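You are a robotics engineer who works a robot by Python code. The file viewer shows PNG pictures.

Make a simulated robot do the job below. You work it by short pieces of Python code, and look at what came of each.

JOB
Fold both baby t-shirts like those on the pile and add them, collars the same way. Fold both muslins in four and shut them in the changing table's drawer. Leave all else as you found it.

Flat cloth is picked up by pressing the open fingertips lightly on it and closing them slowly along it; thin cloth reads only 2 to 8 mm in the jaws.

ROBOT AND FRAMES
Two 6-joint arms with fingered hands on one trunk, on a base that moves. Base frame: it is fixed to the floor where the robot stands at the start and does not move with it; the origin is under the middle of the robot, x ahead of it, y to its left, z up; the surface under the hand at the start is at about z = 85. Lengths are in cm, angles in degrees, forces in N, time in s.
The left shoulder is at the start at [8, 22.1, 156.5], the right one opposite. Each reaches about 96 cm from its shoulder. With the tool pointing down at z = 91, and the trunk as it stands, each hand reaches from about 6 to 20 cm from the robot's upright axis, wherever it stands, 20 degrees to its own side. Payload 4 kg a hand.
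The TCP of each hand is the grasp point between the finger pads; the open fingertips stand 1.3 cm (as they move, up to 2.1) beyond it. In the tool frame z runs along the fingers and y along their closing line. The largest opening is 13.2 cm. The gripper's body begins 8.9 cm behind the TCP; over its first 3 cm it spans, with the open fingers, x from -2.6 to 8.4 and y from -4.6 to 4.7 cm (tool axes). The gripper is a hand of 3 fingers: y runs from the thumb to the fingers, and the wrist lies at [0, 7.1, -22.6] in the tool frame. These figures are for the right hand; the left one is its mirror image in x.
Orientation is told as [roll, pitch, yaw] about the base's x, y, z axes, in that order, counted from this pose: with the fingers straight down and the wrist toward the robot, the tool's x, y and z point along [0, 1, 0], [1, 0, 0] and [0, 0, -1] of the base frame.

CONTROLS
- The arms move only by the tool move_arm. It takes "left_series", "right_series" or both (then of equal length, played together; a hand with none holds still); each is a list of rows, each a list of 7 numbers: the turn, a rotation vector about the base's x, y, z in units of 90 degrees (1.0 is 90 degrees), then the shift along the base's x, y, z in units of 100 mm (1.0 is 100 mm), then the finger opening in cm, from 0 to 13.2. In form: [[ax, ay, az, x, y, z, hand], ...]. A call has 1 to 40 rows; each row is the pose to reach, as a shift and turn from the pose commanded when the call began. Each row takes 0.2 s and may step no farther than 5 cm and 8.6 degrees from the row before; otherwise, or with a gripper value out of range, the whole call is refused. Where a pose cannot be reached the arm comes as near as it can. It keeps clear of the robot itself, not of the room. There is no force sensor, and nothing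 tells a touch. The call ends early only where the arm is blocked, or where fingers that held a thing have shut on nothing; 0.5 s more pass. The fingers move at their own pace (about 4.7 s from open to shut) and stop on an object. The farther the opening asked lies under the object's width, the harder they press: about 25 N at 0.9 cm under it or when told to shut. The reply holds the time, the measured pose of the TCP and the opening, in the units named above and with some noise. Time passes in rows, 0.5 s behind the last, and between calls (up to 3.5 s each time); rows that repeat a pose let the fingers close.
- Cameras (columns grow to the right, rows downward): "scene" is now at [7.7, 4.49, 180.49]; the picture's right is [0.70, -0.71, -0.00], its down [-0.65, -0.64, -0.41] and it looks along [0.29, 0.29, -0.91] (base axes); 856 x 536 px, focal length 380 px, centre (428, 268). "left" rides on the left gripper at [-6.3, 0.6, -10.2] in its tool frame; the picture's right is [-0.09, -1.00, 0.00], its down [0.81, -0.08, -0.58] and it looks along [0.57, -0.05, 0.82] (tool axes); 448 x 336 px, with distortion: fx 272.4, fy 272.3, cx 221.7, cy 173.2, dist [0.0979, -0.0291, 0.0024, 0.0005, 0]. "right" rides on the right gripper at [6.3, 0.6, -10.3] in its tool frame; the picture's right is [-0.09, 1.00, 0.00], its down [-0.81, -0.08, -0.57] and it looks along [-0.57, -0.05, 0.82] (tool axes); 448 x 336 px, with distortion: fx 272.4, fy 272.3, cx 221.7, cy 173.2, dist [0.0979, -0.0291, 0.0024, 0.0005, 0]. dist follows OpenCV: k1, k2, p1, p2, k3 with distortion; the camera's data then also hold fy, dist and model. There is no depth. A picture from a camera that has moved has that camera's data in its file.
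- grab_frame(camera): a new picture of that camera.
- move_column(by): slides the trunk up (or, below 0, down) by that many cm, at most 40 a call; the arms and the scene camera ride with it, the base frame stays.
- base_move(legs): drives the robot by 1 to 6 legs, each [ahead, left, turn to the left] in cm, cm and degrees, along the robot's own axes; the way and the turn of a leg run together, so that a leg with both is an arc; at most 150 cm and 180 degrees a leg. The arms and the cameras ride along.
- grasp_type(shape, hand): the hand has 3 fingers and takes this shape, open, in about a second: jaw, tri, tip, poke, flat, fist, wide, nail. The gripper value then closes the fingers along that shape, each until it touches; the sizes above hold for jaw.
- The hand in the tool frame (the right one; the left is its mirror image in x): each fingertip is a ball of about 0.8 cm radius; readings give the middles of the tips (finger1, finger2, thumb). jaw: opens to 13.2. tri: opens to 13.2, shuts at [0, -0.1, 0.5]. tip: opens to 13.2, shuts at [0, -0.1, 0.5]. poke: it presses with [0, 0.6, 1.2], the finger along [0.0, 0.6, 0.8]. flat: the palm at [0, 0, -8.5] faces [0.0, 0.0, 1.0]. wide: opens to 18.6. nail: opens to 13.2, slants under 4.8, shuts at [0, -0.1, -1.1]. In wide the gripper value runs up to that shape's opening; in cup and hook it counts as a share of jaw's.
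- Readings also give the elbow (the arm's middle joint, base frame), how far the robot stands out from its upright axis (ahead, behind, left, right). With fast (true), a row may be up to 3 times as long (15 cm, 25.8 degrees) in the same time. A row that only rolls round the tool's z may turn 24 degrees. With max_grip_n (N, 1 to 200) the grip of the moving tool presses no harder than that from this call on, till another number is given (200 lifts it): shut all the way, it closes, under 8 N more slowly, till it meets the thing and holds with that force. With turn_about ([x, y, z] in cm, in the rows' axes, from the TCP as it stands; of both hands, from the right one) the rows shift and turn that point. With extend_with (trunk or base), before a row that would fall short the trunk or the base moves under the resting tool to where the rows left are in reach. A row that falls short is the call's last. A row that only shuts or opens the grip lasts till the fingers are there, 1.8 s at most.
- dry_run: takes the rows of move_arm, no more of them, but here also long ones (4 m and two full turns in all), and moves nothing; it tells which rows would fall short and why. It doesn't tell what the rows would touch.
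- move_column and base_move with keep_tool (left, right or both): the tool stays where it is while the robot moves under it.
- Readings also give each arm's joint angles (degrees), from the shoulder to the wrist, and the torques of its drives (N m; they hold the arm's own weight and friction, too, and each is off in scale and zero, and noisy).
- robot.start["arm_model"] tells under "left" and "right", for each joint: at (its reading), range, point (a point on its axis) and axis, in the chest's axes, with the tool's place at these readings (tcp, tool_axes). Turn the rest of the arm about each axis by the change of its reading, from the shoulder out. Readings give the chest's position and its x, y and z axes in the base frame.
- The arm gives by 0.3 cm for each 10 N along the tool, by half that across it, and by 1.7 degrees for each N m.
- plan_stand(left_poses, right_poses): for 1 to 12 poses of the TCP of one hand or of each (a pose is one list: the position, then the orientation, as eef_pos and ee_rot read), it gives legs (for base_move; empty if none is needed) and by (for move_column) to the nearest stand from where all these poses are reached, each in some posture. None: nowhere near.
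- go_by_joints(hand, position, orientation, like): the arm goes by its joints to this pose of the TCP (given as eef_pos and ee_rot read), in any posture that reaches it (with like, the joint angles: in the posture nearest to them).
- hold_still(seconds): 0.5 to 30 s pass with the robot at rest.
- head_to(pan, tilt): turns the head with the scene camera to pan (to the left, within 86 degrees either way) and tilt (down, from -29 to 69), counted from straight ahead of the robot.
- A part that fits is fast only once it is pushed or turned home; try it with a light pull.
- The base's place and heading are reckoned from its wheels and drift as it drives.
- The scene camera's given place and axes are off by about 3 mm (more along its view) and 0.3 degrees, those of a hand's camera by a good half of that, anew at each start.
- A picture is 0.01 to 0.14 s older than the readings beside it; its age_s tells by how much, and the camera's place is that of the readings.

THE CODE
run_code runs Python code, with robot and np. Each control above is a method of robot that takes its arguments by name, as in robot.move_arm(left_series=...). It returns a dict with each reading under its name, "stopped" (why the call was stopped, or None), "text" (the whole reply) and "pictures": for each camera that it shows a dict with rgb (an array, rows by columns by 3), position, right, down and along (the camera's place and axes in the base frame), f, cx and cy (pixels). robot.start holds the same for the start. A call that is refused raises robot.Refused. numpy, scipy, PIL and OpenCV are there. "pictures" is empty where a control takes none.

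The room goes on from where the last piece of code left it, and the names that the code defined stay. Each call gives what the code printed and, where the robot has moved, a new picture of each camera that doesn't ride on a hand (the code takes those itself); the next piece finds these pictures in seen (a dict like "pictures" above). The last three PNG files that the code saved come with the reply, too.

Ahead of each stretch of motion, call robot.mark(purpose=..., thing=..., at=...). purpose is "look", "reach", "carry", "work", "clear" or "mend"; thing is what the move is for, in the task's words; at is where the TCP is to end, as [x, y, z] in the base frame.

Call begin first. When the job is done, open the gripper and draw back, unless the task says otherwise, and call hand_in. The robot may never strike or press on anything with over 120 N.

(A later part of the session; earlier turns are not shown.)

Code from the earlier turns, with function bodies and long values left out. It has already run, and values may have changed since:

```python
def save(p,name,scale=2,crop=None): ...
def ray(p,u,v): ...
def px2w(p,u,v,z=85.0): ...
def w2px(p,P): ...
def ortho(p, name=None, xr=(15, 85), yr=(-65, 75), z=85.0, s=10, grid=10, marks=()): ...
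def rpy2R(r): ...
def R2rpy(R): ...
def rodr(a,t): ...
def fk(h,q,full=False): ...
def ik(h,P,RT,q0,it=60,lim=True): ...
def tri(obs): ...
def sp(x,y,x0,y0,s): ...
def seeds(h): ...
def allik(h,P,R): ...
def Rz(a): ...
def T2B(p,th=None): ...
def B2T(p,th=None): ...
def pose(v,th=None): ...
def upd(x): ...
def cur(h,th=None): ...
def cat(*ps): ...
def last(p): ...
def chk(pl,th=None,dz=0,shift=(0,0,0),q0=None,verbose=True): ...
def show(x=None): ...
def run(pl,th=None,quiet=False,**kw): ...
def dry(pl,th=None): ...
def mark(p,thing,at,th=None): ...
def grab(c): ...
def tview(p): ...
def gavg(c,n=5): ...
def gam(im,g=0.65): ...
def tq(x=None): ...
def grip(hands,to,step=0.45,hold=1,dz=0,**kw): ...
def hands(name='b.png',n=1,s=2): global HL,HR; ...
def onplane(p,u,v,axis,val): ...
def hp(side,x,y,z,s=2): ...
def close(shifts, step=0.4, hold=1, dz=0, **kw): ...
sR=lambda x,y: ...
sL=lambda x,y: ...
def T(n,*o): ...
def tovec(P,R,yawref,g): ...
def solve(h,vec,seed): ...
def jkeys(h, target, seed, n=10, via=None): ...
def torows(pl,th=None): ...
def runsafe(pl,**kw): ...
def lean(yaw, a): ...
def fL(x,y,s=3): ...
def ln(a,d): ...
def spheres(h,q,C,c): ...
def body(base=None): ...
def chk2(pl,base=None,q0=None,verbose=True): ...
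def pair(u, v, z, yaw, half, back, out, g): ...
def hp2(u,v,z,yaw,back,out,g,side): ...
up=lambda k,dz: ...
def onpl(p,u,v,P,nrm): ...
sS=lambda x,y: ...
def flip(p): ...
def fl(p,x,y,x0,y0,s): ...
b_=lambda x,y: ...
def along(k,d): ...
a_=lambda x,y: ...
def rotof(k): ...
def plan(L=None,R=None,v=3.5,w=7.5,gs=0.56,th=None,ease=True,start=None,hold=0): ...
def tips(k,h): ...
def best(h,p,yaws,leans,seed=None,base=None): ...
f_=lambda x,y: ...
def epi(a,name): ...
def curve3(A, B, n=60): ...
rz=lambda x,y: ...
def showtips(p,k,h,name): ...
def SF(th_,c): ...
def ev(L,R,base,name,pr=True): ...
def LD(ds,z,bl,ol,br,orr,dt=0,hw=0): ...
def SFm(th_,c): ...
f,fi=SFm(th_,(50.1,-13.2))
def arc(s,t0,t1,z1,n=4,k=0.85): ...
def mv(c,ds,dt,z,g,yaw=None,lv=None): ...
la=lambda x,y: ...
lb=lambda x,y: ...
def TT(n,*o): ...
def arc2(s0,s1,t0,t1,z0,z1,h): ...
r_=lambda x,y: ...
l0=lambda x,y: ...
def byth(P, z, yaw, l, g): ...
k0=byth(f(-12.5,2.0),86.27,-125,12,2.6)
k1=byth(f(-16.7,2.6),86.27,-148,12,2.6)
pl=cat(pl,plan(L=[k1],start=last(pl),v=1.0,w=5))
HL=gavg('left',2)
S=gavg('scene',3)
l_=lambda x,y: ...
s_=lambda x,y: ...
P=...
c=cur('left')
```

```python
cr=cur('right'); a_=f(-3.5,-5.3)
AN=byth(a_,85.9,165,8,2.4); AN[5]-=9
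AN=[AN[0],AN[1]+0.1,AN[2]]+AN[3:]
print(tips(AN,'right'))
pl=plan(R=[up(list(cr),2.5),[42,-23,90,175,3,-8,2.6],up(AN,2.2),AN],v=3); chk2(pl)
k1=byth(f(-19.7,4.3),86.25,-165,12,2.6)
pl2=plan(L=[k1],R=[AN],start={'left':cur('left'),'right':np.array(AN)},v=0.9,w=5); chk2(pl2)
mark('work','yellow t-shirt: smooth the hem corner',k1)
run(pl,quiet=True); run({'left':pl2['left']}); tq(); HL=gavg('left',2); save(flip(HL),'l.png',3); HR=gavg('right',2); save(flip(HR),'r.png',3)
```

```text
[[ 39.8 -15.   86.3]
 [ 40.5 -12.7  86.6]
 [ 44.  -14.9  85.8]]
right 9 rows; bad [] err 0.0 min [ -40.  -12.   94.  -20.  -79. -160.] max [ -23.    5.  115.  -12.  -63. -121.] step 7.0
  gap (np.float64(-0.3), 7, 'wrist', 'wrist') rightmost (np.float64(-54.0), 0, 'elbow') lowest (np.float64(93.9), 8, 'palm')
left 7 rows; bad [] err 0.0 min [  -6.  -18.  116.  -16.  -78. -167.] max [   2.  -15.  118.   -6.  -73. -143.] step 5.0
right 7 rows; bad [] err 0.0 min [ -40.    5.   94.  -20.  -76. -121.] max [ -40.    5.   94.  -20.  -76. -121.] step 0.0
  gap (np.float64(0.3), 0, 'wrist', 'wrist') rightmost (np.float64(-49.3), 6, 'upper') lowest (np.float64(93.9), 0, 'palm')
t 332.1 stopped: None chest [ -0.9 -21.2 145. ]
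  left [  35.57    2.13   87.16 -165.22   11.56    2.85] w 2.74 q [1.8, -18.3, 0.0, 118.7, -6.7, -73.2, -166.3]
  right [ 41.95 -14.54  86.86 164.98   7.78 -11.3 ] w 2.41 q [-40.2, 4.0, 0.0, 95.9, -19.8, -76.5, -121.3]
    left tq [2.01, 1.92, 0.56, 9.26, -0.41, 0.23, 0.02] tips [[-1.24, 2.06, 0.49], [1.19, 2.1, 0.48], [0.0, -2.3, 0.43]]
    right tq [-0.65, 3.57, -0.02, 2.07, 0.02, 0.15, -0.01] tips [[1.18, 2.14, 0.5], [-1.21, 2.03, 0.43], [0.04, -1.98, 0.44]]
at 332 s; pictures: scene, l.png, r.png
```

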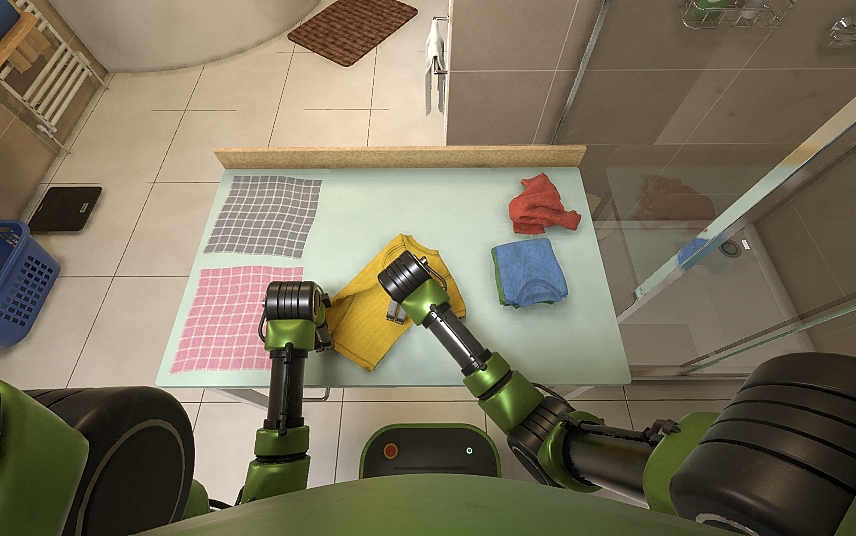

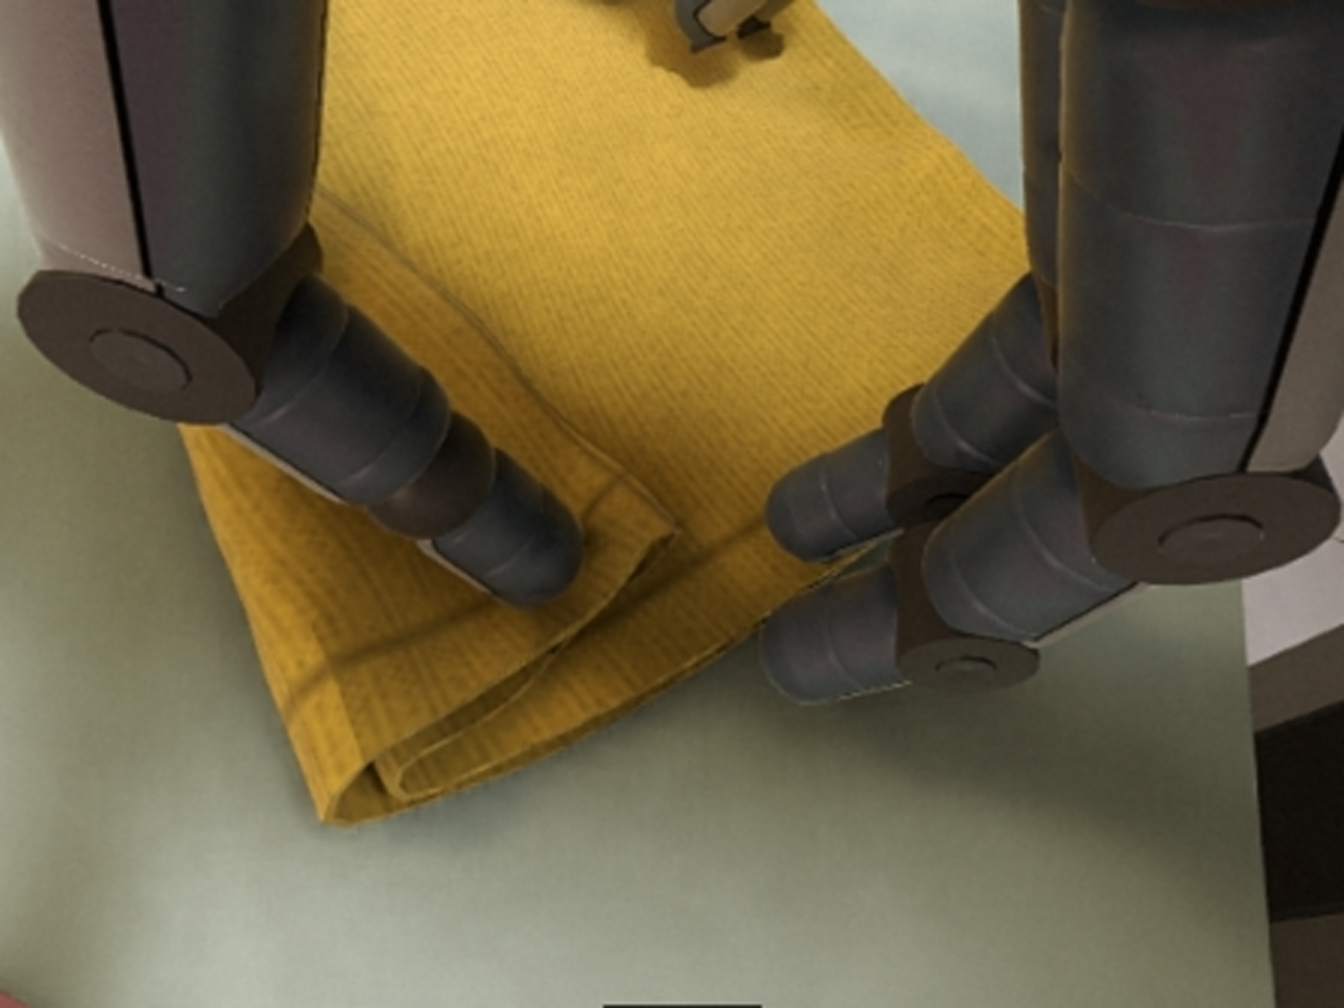

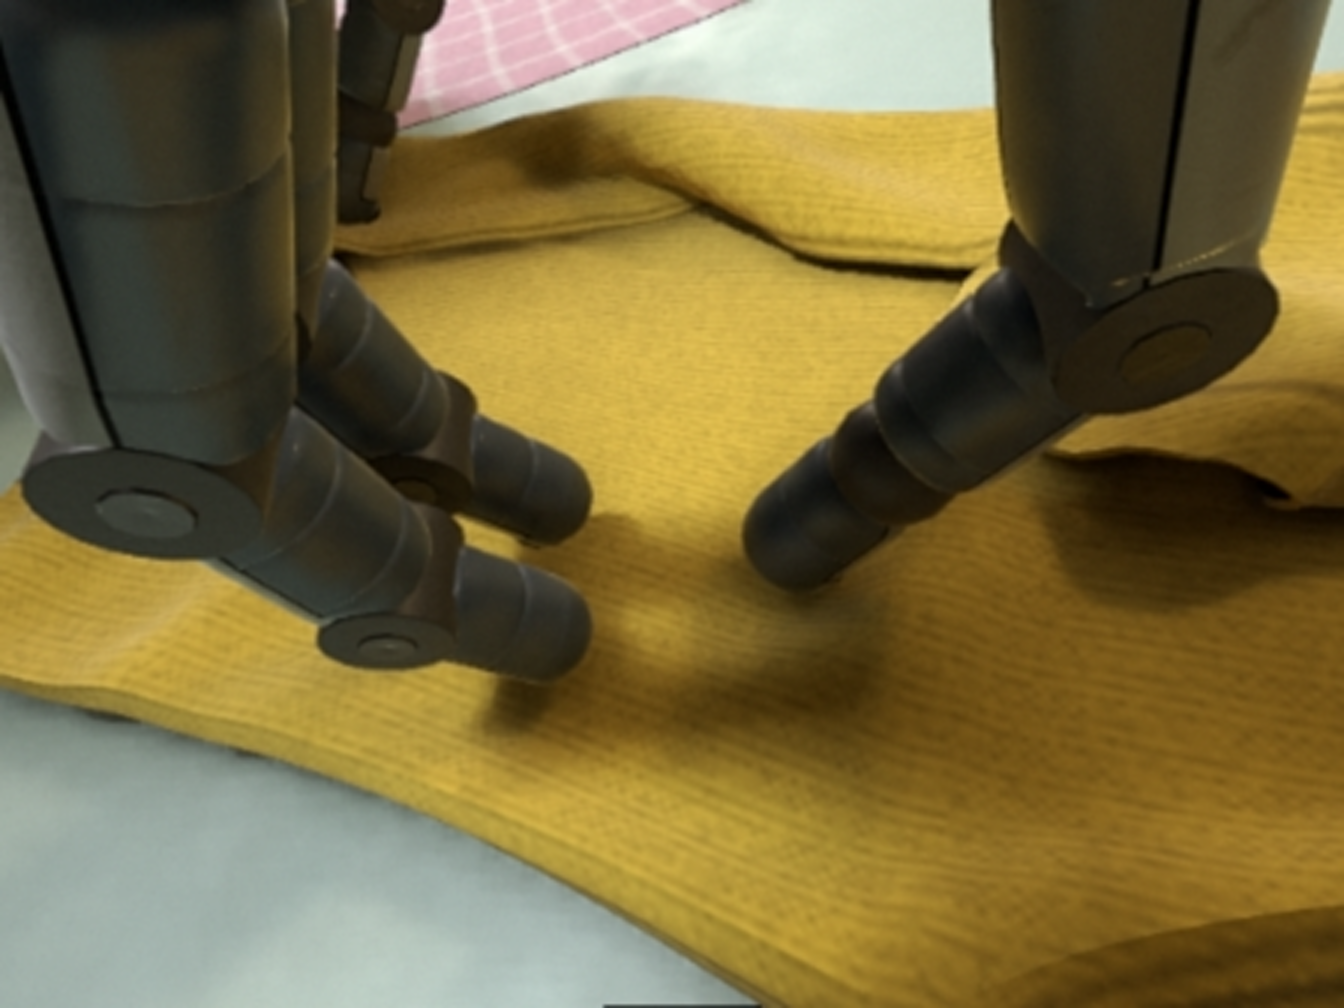

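```python
k1=byth(f(-21.7,4.3),86.22,-165,12,2.6)
run(plan(L=[k1],v=0.9,w=5),quiet=True); HL=gavg('left',1); a=flip(HL).copy()
cl=cur('left'); cr=cur('right')
PL=[*f(-18,-9),94,-130,0,3,2.8]; PR=[41.5,-29.5,93,180,0,-3,3.4]
pl=plan(L=[up(list(cl),3),[33,-3,93,-150,4,6,2.8],PL],R=[up(list(cr),3),[42,-22,92,172,3,-8,3],PR]); chk2(pl); d=dry(pl)
if 'would fall short' not in d['text']:
    mark('reach','yellow t-shirt right sleeve and hem corner',PR)
    run(pl); hands('h.png',3); S=gavg('scene',3); save(S,'s.png',5,crop=(300,190,500,380)); save(np.hstack([a,flip(HL)]),'l.png',2)
```

```text
left 8 rows; bad [] err 0.0 min [ -35.  -24.  122.  -38. -101. -170.] max [   5.  -20.  132.   -5.  -75. -105.] step 14.0
right 8 rows; bad [] err 0.0 min [ -40.  -10.   98.  -20.  -81. -154.] max [ -25.    5.  120.  -14.  -72. -122.] step 6.0
  gap (np.float64(5.5), 7, 'wrist', 'wrist') rightmost (np.float64(-53.5), 7, 'elbow') lowest (np.float64(95.8), 0, 'palm')
every row is in reach
left fingertips at the last pose, as now bent (base frame): [[29.7, 1.1, 93.4], [32.0, 0.2, 93.4], [32.3, 4.8, 93.3]]
right fingertips at the last pose, as now bent (base frame): [[47.7, -15.0, 91.6], [47.0, -12.7, 91.8], [51.2, -12.4, 91.8]]
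t 335.7 stopped: None chest [ -0.7 -21.2 145. ]
  left [  30.53   -8.61   93.79 -129.55    0.09    3.56] w 2.81 q [-35.5, -21.9, 0.0, 131.5, -37.9, -101.7, -103.4]
  right [ 41.51 -29.6   92.17 179.98   0.8   -2.5 ] w 3.38 q [-25.2, -10.7, 0.0, 119.4, -14.3, -71.9, -154.4]
at 336 s; pictures: scene, h.png, s.png, l.png
```

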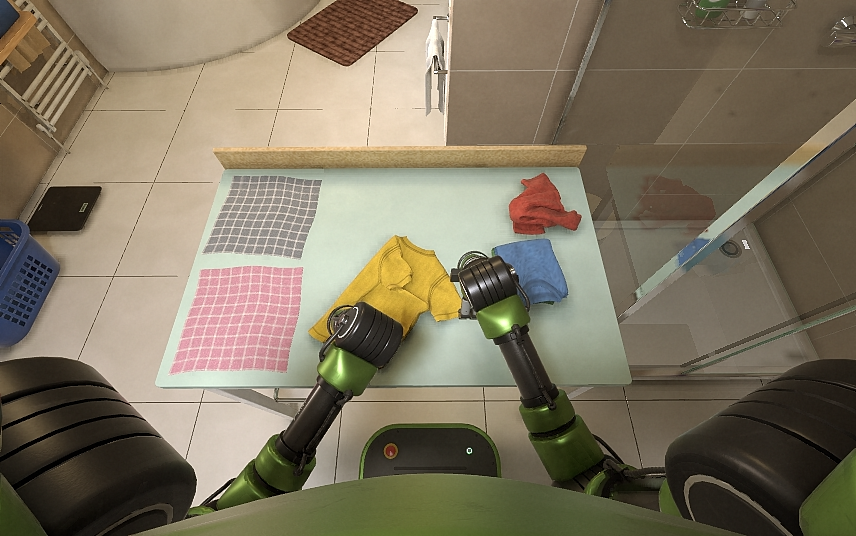

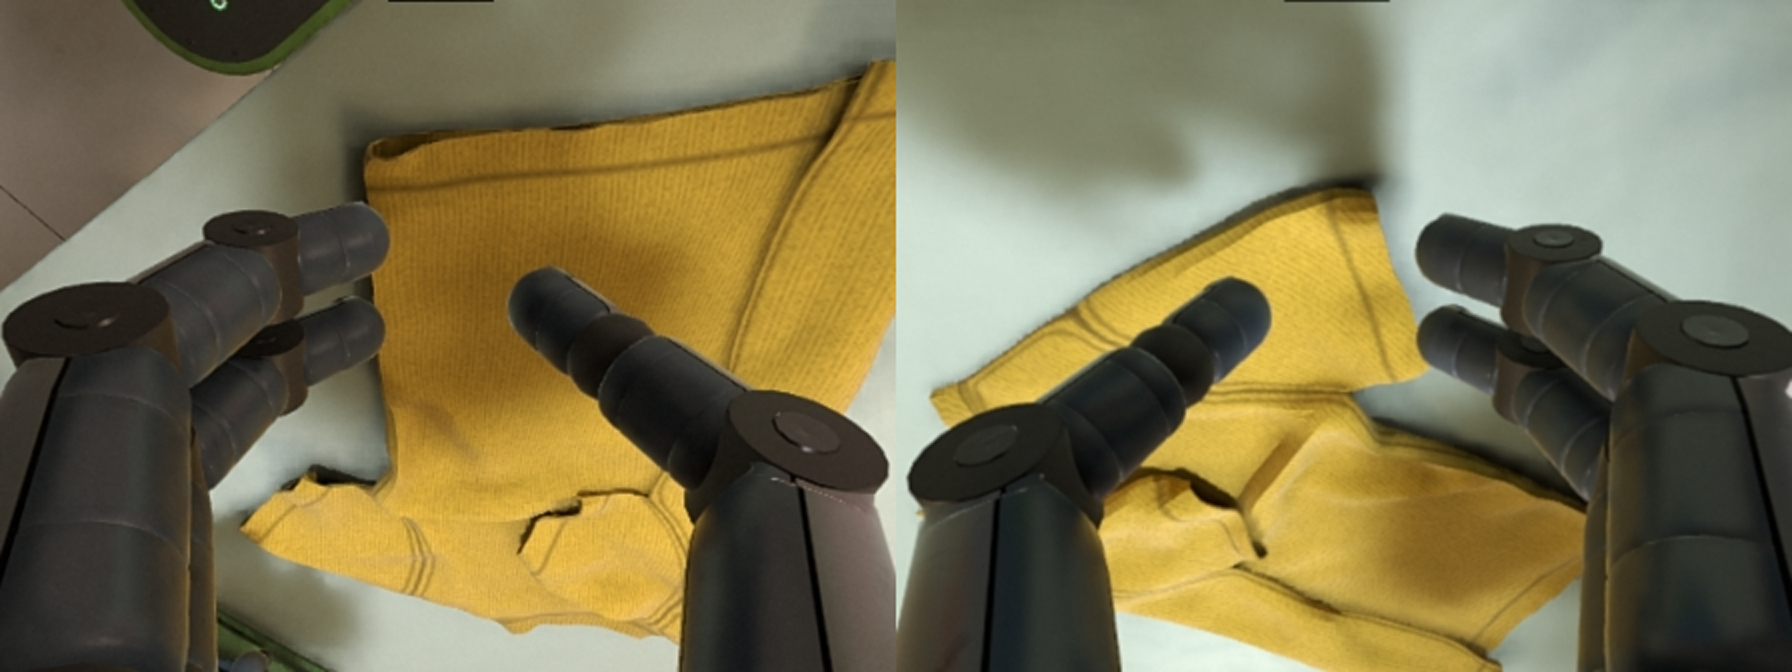

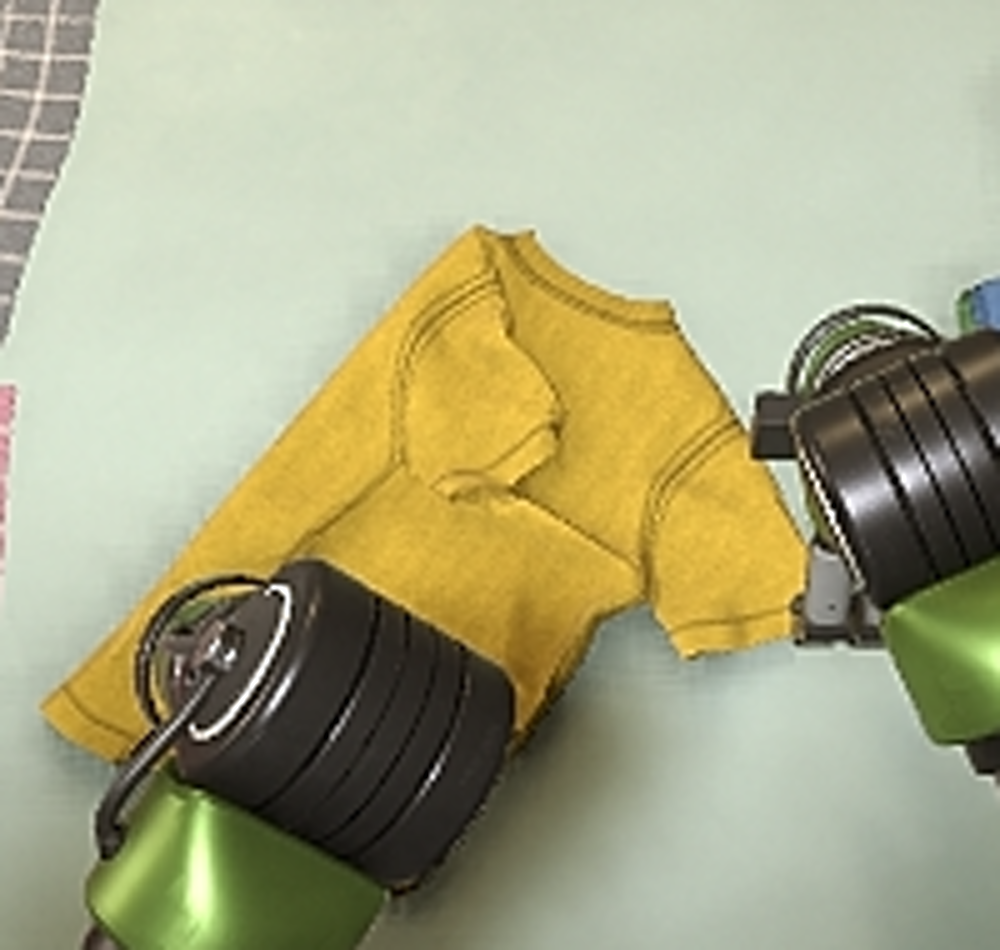

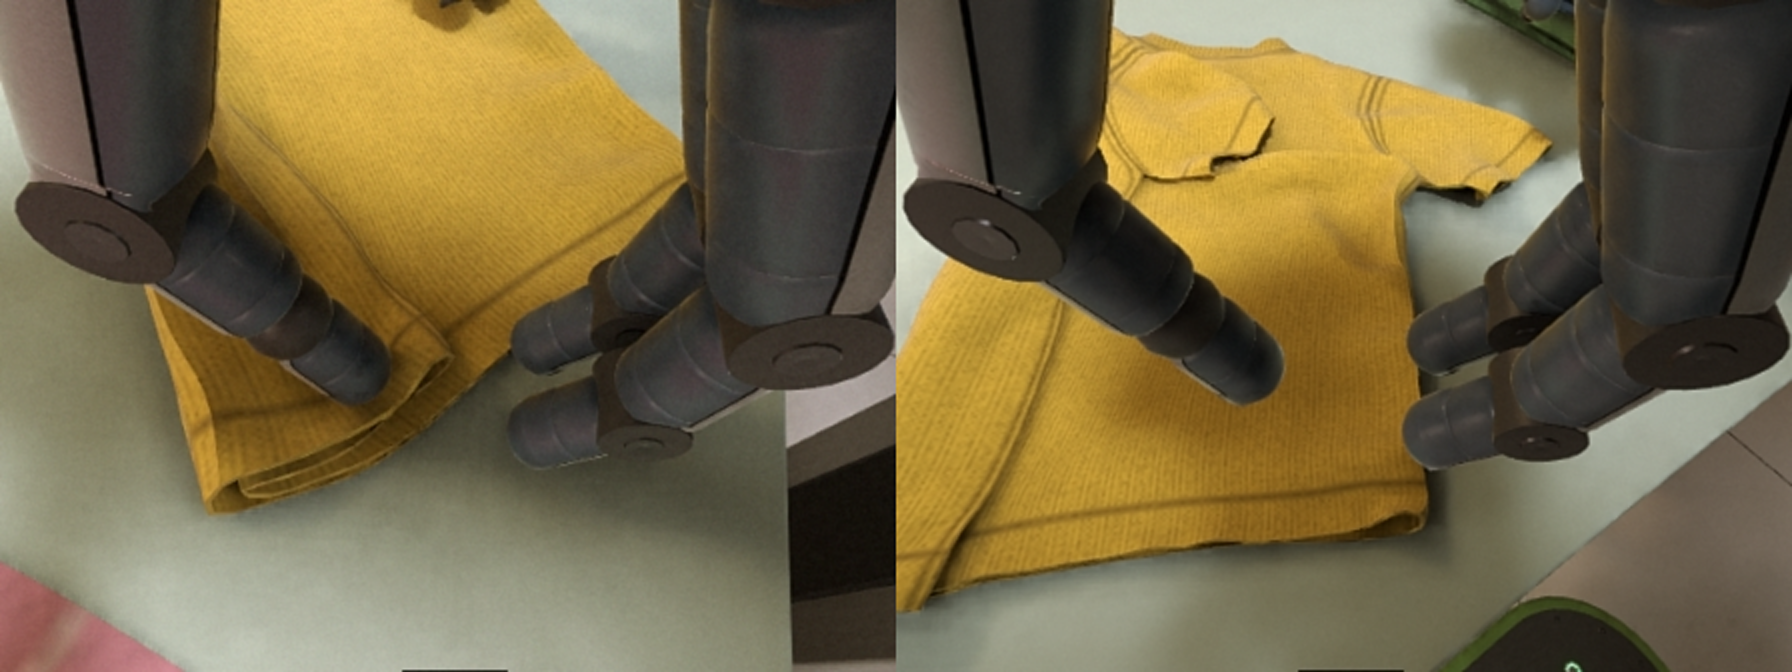

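```python
s_=lambda x,y:(S,*sp(x,y,300,190,5))
P={n:px2w(*s_(*p),z)[:2]-[.3,-.35] for n,p,z in [('cA',(532,232),85.5),('cB',(668,302),85.5),('pitB',(645,603),85.6),('shB',(728,412),85.5),('shfA',(478,226),86),('fA',(300,412),86),('fA2',(170,565),86),('hemfA',(42,708),86),('pitA',(400,462),86)]}
for n,p in dict(hemB=(367,145),seamB=(372,280),seamB2=(390,440),cornerA=(872,63),hemm=(620,120)).items(): P[n]=hp('l',*p,85.7)[:2]
for n,p in dict(cuffTop=(1375,192),cuffLow=(1428,372),cuffMid=(1400,280),pitB_=(1352,393),top=(1200,235)).items(): P[n]=hp('r',*p,85.6)[:2]
a_=P['shfA']-P['hemfA']; print('A edge dir',np.degrees(np.arctan2(a_[1],a_[0])))
th_=-37.0; f,fi=SFm(th_,(48.5,-11.2))
for n in P: print(n,np.round(P[n],1),fi(P[n]))
```

```text
A edge dir -36.22045229062802
cA [ 62.6 -15.6] [13.9  5. ]
cB [ 58.3 -22.6] [14.7 -3.2]
pitB [ 41.7 -21.3] [  0.7 -12.1]
shB [ 51.9 -25.5] [11.3 -9.4]
shfA [ 62.7 -12.8] [12.3  7.3]
fA [51.8 -4.3] [-1.5  7.5]
fA2 [43.7  1.2] [-11.3   7. ]
hemfA [36.7  6.3] [-20.    6.8]
pitA [49.  -9.4] [-0.7  1.7]
hemB [ 27.9 -10.4] [-16.9 -11.8]
seamB [ 31.9 -13.5] [-11.9 -11.8]
seamB2 [ 39.3 -18.3] [ -3.1 -11.2]
cornerA [34.2  2.8] [-19.8   2.6]
hemm [31.7 -3.4] [-18.1  -3.9]
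cuffTop [ 40.3 -29.7] [  4.6 -19.7]
cuffLow [ 38.6 -22.1] [ -1.3 -14.7]
cuffMid [ 39.6 -26.4] [  2.  -17.5]
pitB_ [ 41.7 -21.3] [  0.6 -12.2]
top [ 46.1 -28.8] [  8.7 -15.5]
at 336 s; pictures: none, as the robot has not moved
```

```python
cT=np.array([40.3,-29.7])
def poses_B(yr,lt,lb):
    d_=np.array(ln(1,yr)); p=cT+d_*1.7+np.array([.4,0])
    GRt=[*p,86.25+2.5*np.sin(np.radians(lt)),yr,*(np.array(lean(yr,lt))+ln(lb,yr+90)),3.4]
    GL=[*f(-14.3,-10.8),86.25,th_-90,0,0,2.8]
    s0,t0=fi(p+d_*1.0)
    aL=arc2(-14.3,-16.7,-10.0,-4.4,86.3,87.4,1.8); aR=arc2(s0,s0,t0,2.6,86.4,88.6,6)
    L_=[GL]+[[*q,th_-90,*ln(l2,th_+100),0] for q,l2 in zip(aL,(3,6,9,10))]
    R_=[GRt]+[[*q,yr+y2,*(np.array(lean(yr,l2))+ln(lb,yr+90)),0] for q,y2,l2 in zip(aR,(-2,-6,-10,-12),(14,20,18,16))]
    return L_,R_
for dzb in (8,12):
  for yr,lt,lb in((62,4,0),(62,4,10),(70,4,8),(76,4,5)):
    L_,R_=poses_B(yr,lt,lb)
    Q=ev(L_,R_,(0,0,0,dzb),'dz%d %s'%(dzb,(yr,lt,lb))); print('     j6',Q['right'][:,5].round(),'j4',Q['right'][:,3].round())
```

```text
dz8 (62, 4, 0) errL [0.0, 0.0, 0.0, 0.0, 0.0] errR [0.0, 0.0, 0.0, 0.0, 0.0] gap [4.4, 6.4, 7.5, 7.2, 7.9]
     j6 [-114. -114. -114. -111.  -97.] j4 [77. 84. 82. 64. 35.]
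  dz8 (62, 4, 10) errL [0.0, 0.0, 0.0, 0.0, 0.0] errR [0.0, 0.0, 0.0, 0.0, 0.0] gap [1.9, 3.1, 5.4, 5.2, 5.9]
     j6 [-112. -111. -111. -108.  -98.] j4 [80. 87. 86. 69. 45.]
  dz8 (70, 4, 8) errL [0.0, 0.0, 0.0, 0.0, 0.0] errR [0.0, 0.0, 0.0, 0.0, 0.0] gap [1.9, 3.4, 5.9, 5.8, 6.2]
     j6 [-110. -110. -110. -108.  -97.] j4 [82. 88. 86. 70. 45.]
  dz8 (76, 4, 5) errL [0.0, 0.0, 0.0, 0.0, 0.0] errR [0.0, 0.0, 0.0, 0.0, 0.0] gap [2.3, 4.2, 6.5, 6.6, 6.8]
     j6 [-108. -109. -110. -107.  -96.] j4 [82. 87. 85. 68. 43.]
  dz12 (62, 4, 0) errL [0.0, 0.0, 0.0, 0.0, 0.0] errR [0.0, 0.0, 0.0, 0.0, 1.1] gap [4.8, 7.0, 7.5, 7.2, 7.4]
     j6 [-107. -108. -108. -103.  -87.] j4 [68. 76. 75. 55. 20.]
  dz12 (62, 4, 10) errL [0.0, 0.0, 0.0, 0.0, 0.0] errR [0.0, 0.0, 0.0, 0.0, 0.0] gap [1.8, 2.9, 5.2, 5.2, 6.2]
     j6 [-106. -105. -104. -101.  -85.] j4 [71. 79. 79. 61. 25.]
  dz12 (70, 4, 8) errL [0.0, 0.0, 0.0, 0.0, 0.0] errR [0.0, 0.0, 0.0, 0.0, 0.0] gap [1.6, 3.2, 5.8, 5.8, 6.3]
     j6 [-103. -103. -103. -100.  -85.] j4 [73. 80. 79. 61. 26.]
  dz12 (76, 4, 5) errL [0.0, 0.0, 0.0, 0.0, 0.0] errR [0.0, 0.0, 0.0, 0.0, 0.0] gap [2.0, 4.0, 6.8, 6.6, 6.8]
     j6 [-102. -102. -103. -100.  -82.] j4 [73. 80. 78. 59. 19.]
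at 336 s; pictures: none, as the robot has not moved
```

```python
x=upd(robot.move_column(by=9,keep_tool='both'))
L_,R_=poses_B(63,4,3); GL,GRt=L_[0],R_[0]
pl=plan(L=[[*f(-15.5,-10.3),92,th_-90,0,3,2.8],up(GL,2.5)],R=[[41.5,-29,91.5,120,-1,-6,3.4],[GRt[0],GRt[1]-.2,89,66,GRt[4]-1,GRt[5]-4,3.4]],w=8); chk2(pl); d=dry(pl)
if 'would fall short' not in d['text']:
    run(pl); hands('h.png',2); showtips(HL,GL,'left','l.png'); showtips(HR,GRt,'right','r.png')
```

```text
left 16 rows; bad [] err 0.0 min [-42. -23. 104. -40. -91. -94.] max [-35. -18. 117. -37. -89. -84.] step 2.0
right 16 rows; bad [] err 0.0 min [ -31.  -11.   85.  -35. -113. -145.] max [-26.   3. 105. -19. -59. -41.] step 10.0
  gap (np.float64(3.7), 6, 'wrist', 'wrist') rightmost (np.float64(-53.7), 0, 'elbow') lowest (np.float64(96.5), 15, 'palm')
every row is in reach
left fingertips at the last pose, as now bent (base frame): [[30.8, -1.4, 88.3], [33.1, -2.1, 88.3], [33.1, 2.5, 88.4]]
right fingertips at the last pose, as now bent (base frame): [[47.8, -9.4, 88.8], [50.2, -9.5, 88.9], [48.7, -14.5, 88.3]]
t 341.5 stopped: None chest [ -0.6 -21.2 154. ]
  left [  30.6   -11.24   88.79 -127.2     0.26    0.18] w 2.81 q [-42.5, -18.1, 0.0, 104.9, -39.5, -91.2, -83.6]
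  right [ 41.48 -28.4   89.03  66.11  -5.7   -6.01] w 3.38 q [-28.9, 2.7, 0.0, 86.4, -22.7, -112.7, -41.0]
at 342 s; pictures: scene, h.png, l.png, r.png
```

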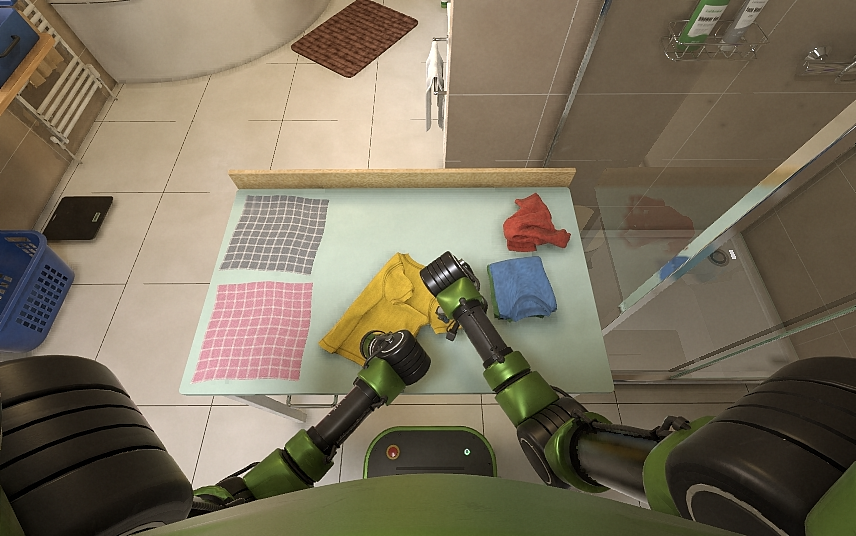

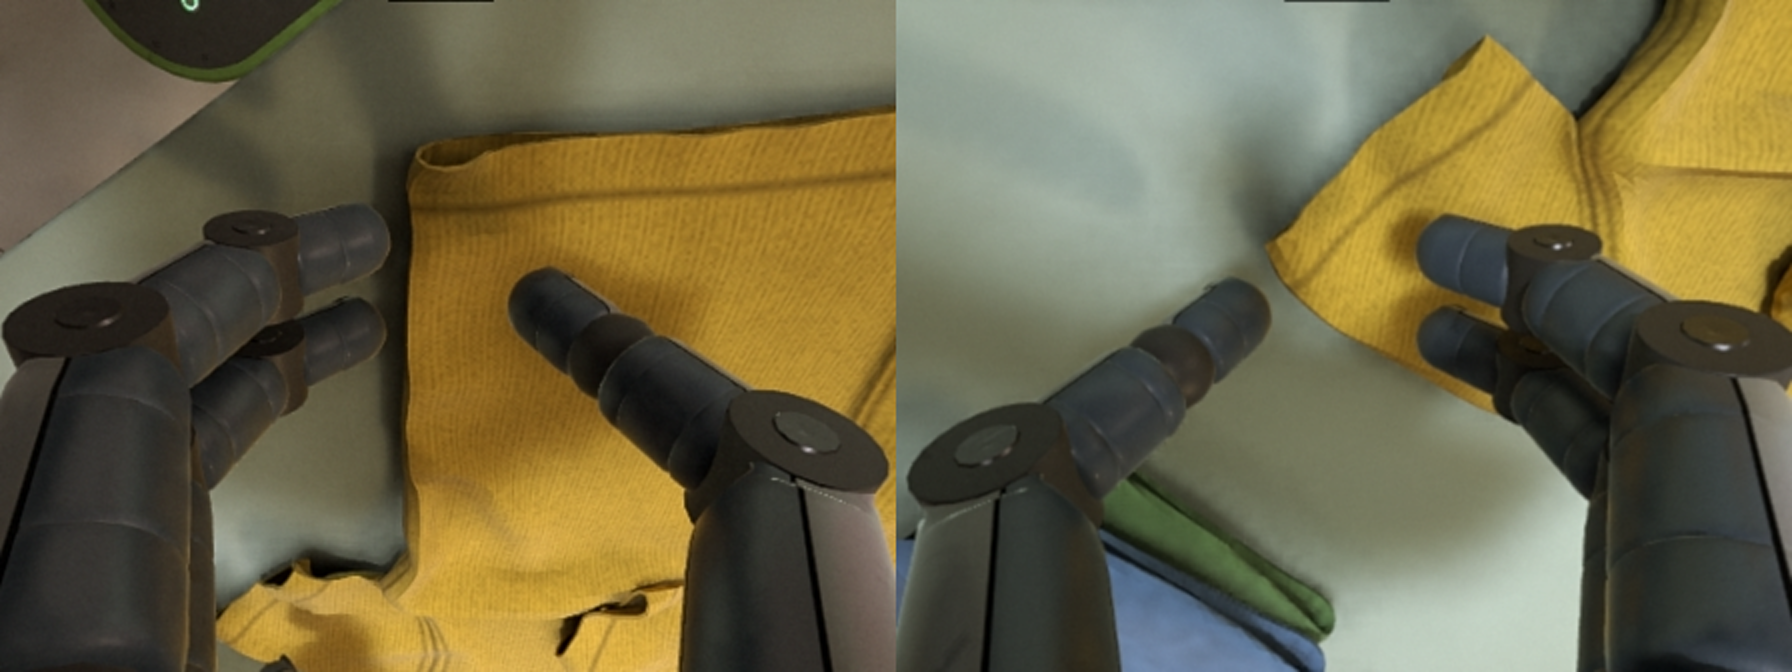

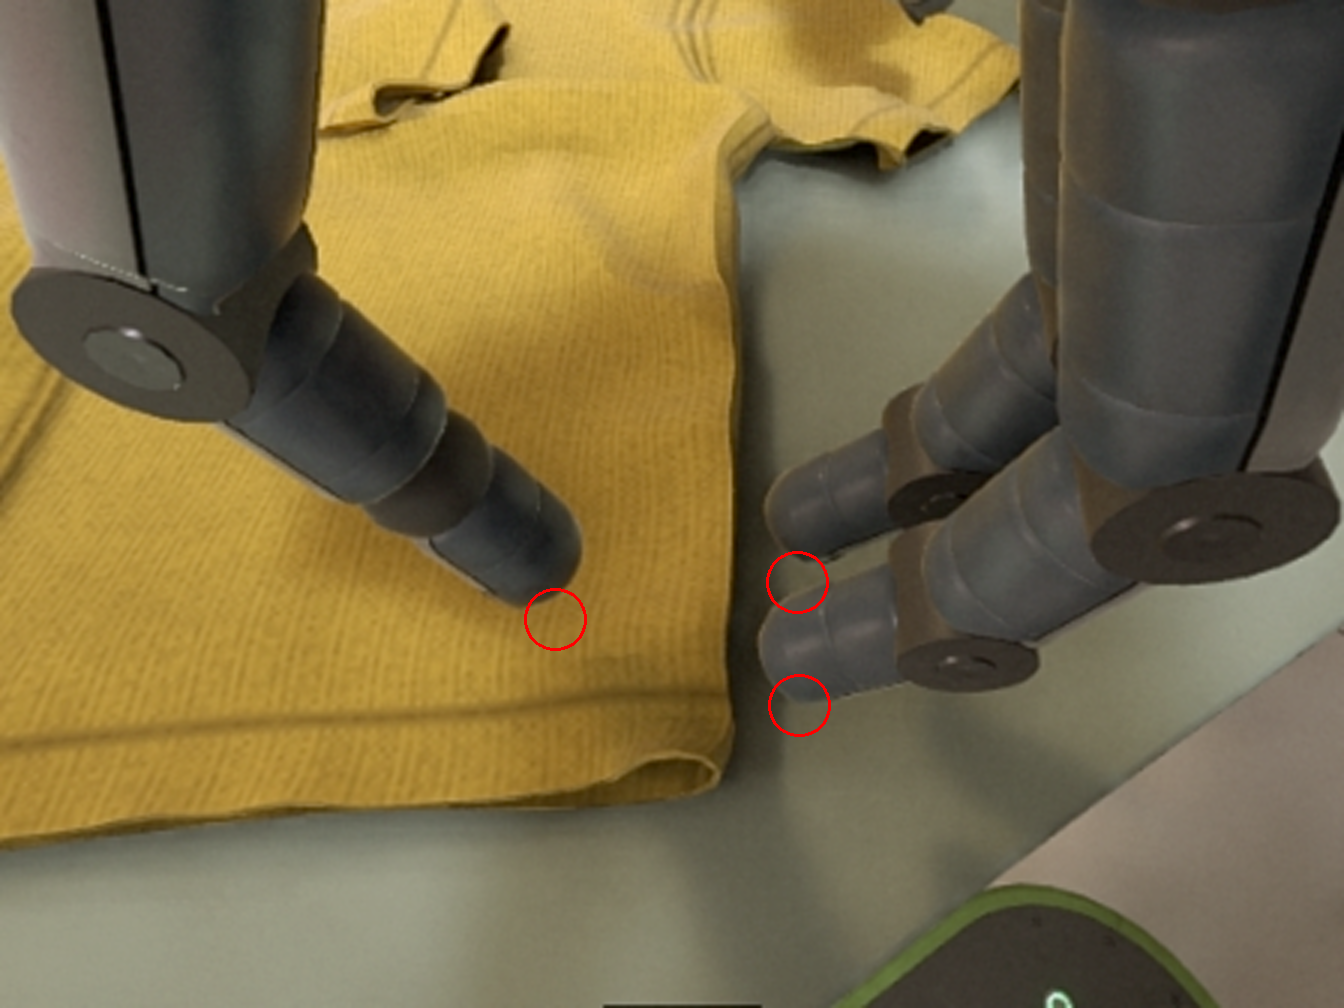

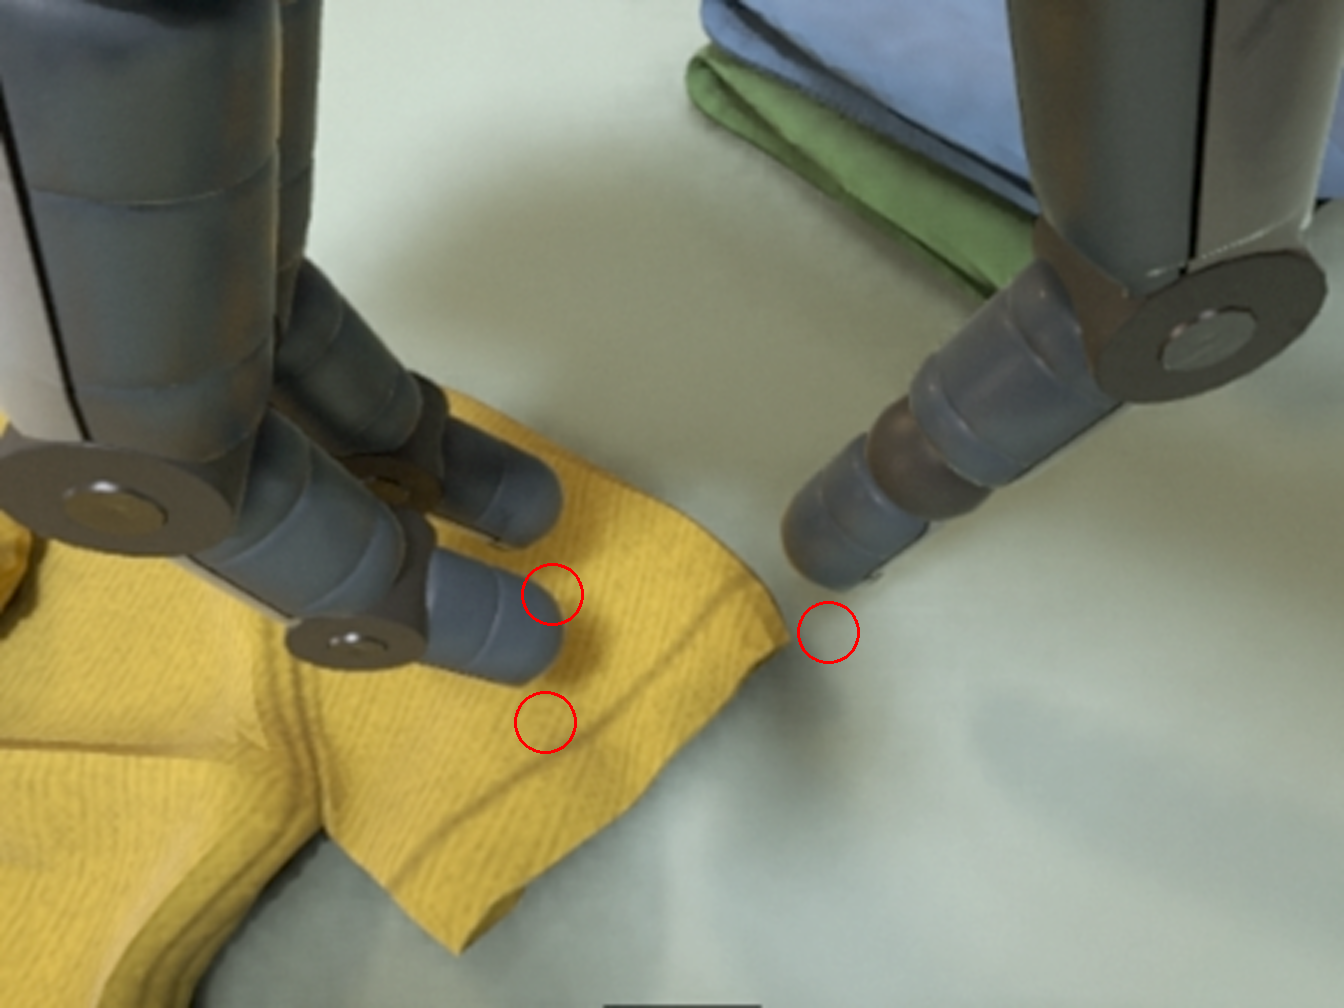

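```python
GL=[*f(-14.3,-10.5),86.25,th_-90,0,0,2.8]
pl=plan(L=[GL],R=[GRt],v=1.6); d=dry(pl)
if 'would fall short' not in d['text']:
    run(pl,quiet=True)
    close(dict(left=tuple(ln(1.0,th_+90)),right=tuple(ln(1.1,63))),step=0.45,dz=-0.05,max_grip_n=18); hands('h.png',1); tq()
    print(fi(cur('left')),fi(cur('right')))
```

```text
every row is in reach
left fingertips at the last pose, as now bent (base frame): [[30.8, -1.1, 85.8], [33.1, -1.8, 85.8], [33.2, 2.8, 85.9]]
right fingertips at the last pose, as now bent (base frame): [[47.9, -9.1, 86.0], [50.3, -9.4, 86.2], [48.5, -14.3, 85.9]]
t 344.9 stopped: None chest [ -0.6 -21.2 154. ]
  left [  31.29  -10.14   86.28 -126.7    -0.18   -0.24] w 0.65 q [-40.2, -17.5, 0.0, 100.0, -40.3, -86.8, -82.1]
  right [ 41.98 -27.16  86.39  62.71  -4.18  -2.23] w 0.76 q [-31.0, 7.7, 0.0, 75.3, -21.8, -112.2, -34.0]
    left tq [0.39, 1.68, 0.5, 8.23, -0.55, -0.2, 0.1] tips [[-1.18, 0.7, 0.37], [1.21, 0.69, 0.43], [-0.01, -0.51, 0.05]]
    right tq [-0.26, 10.46, 0.32, 7.22, -0.2, -0.21, 0.02] tips [[1.21, 0.72, 0.26], [-1.25, 0.7, 0.29], [0.0, -0.53, -0.01]]
[-14.4  -9.5] [  4.4 -16.7]
at 345 s; pictures: scene, h.png
```

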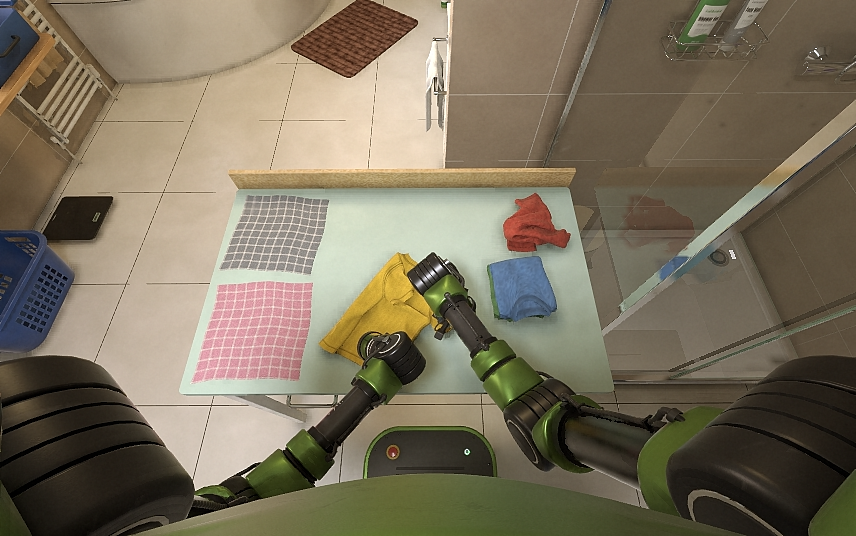

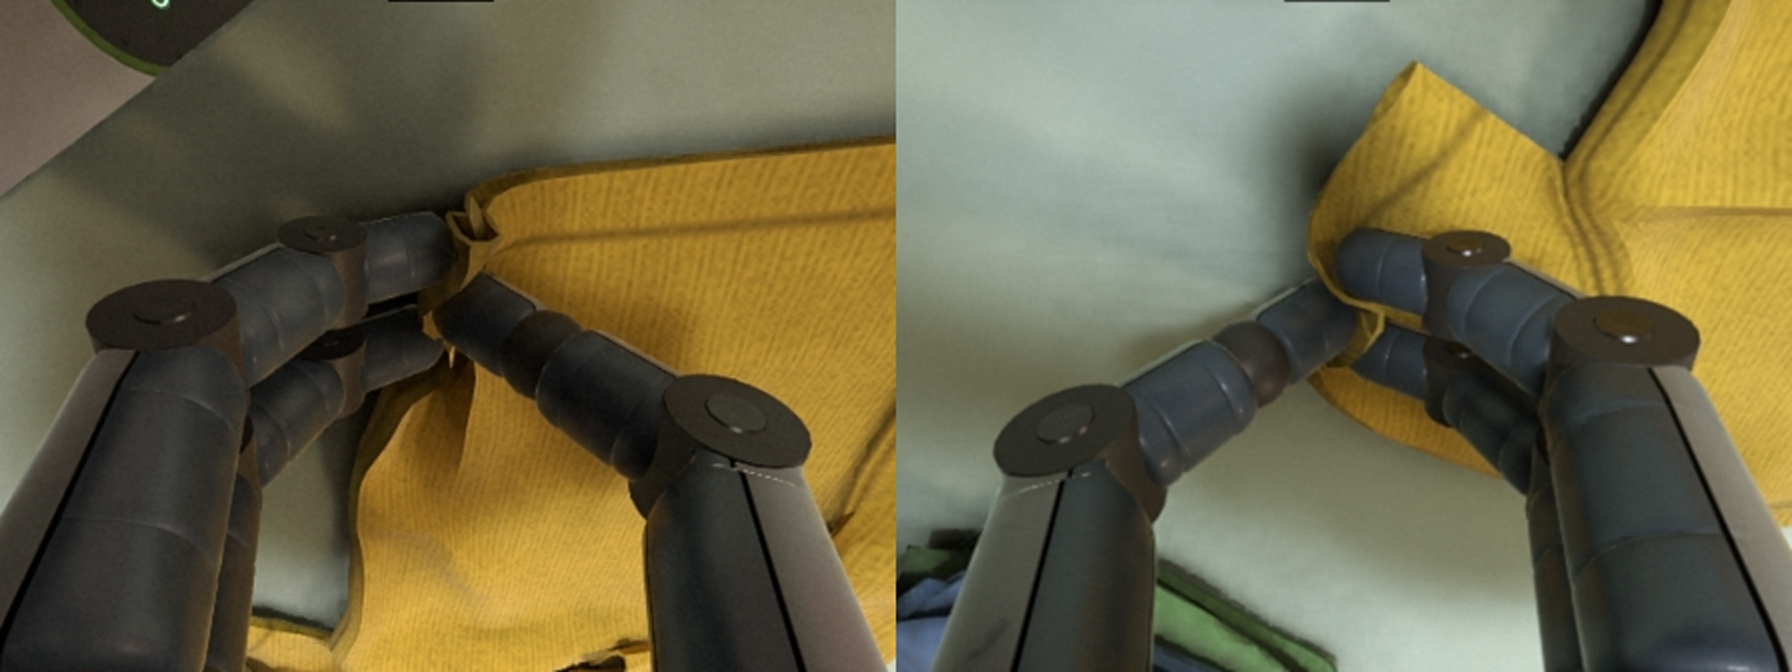

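```python
yr=63
aL=[[*f(-16.2,-9.2),87.1],[*f(-16.6,-7.4),88.5],[*f(-16.6,-5.5),88.3],[*f(-16.6,-4.4),87.4]]
aR=[[*f(4.5,-13.6),90.2],[*f(4.5,-7),93.3],[*f(4.5,-1),91.7],[*f(4.5,2),88.4]]
L_=[[*q,th_-90,*ln(l2,th_+100),0] for q,l2 in zip(aL,(2,5,8,10))]
R_=[[*q,yr+y2,*(np.array(lean(yr,l2))+ln(4,yr+90)),0] for q,y2,l2 in zip(aR,(-2,-7,-12,-16),(14,20,17,12))]
pl=plan(L=L_,R=R_,v=2.3); chk2(pl); d=dry(pl)
if 'would fall short' not in d['text']:
    mark('work','yellow t-shirt: fold the right side in',R_[-1])
    run(pl); S=gavg('scene',3); save(S,'s.png',5,crop=(300,200,500,390)); hands('h.png',2)
```

```text
left 12 rows; bad [] err 0.0 min [ -39.  -22.  101.  -40.  -86. -103.] max [-18. -18. 108. -29. -75. -83.] step 3.0
right 12 rows; bad [] err 0.0 min [ -35.    6.   27.  -21. -112.  -34.] max [-30.  41.  86.  -6. -95. -11.] step 12.0
  gap (np.float64(4.6), 0, 'wrist', 'fore') rightmost (np.float64(-49.4), 0, 'upper') lowest (np.float64(94.1), 0, 'palm')
every row is in reach
left fingertips at the last pose, as now bent (base frame): [[30.8, 6.7, 87.0], [33.1, 6.0, 87.1], [32.3, 7.5, 87.3]]
right fingertips at the last pose, as now bent (base frame): [[53.4, 8.2, 88.2], [55.6, 7.4, 88.3], [54.0, 6.6, 88.3]]
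t 348.4 stopped: None chest [ -0.5 -21.1 154. ]
  left [  32.65   -4.69   87.3  -127.22    4.27    9.06] w 0.65 q [-18.3, -21.1, 0.0, 106.0, -29.1, -74.6, -102.5]
  right [ 53.34 -12.31  88.4   47.15  -8.86  -8.83] w 0.65 q [-34.9, 38.8, 0.0, 31.6, -6.3, -97.1, -11.8]
at 349 s; pictures: scene, s.png, h.png
```

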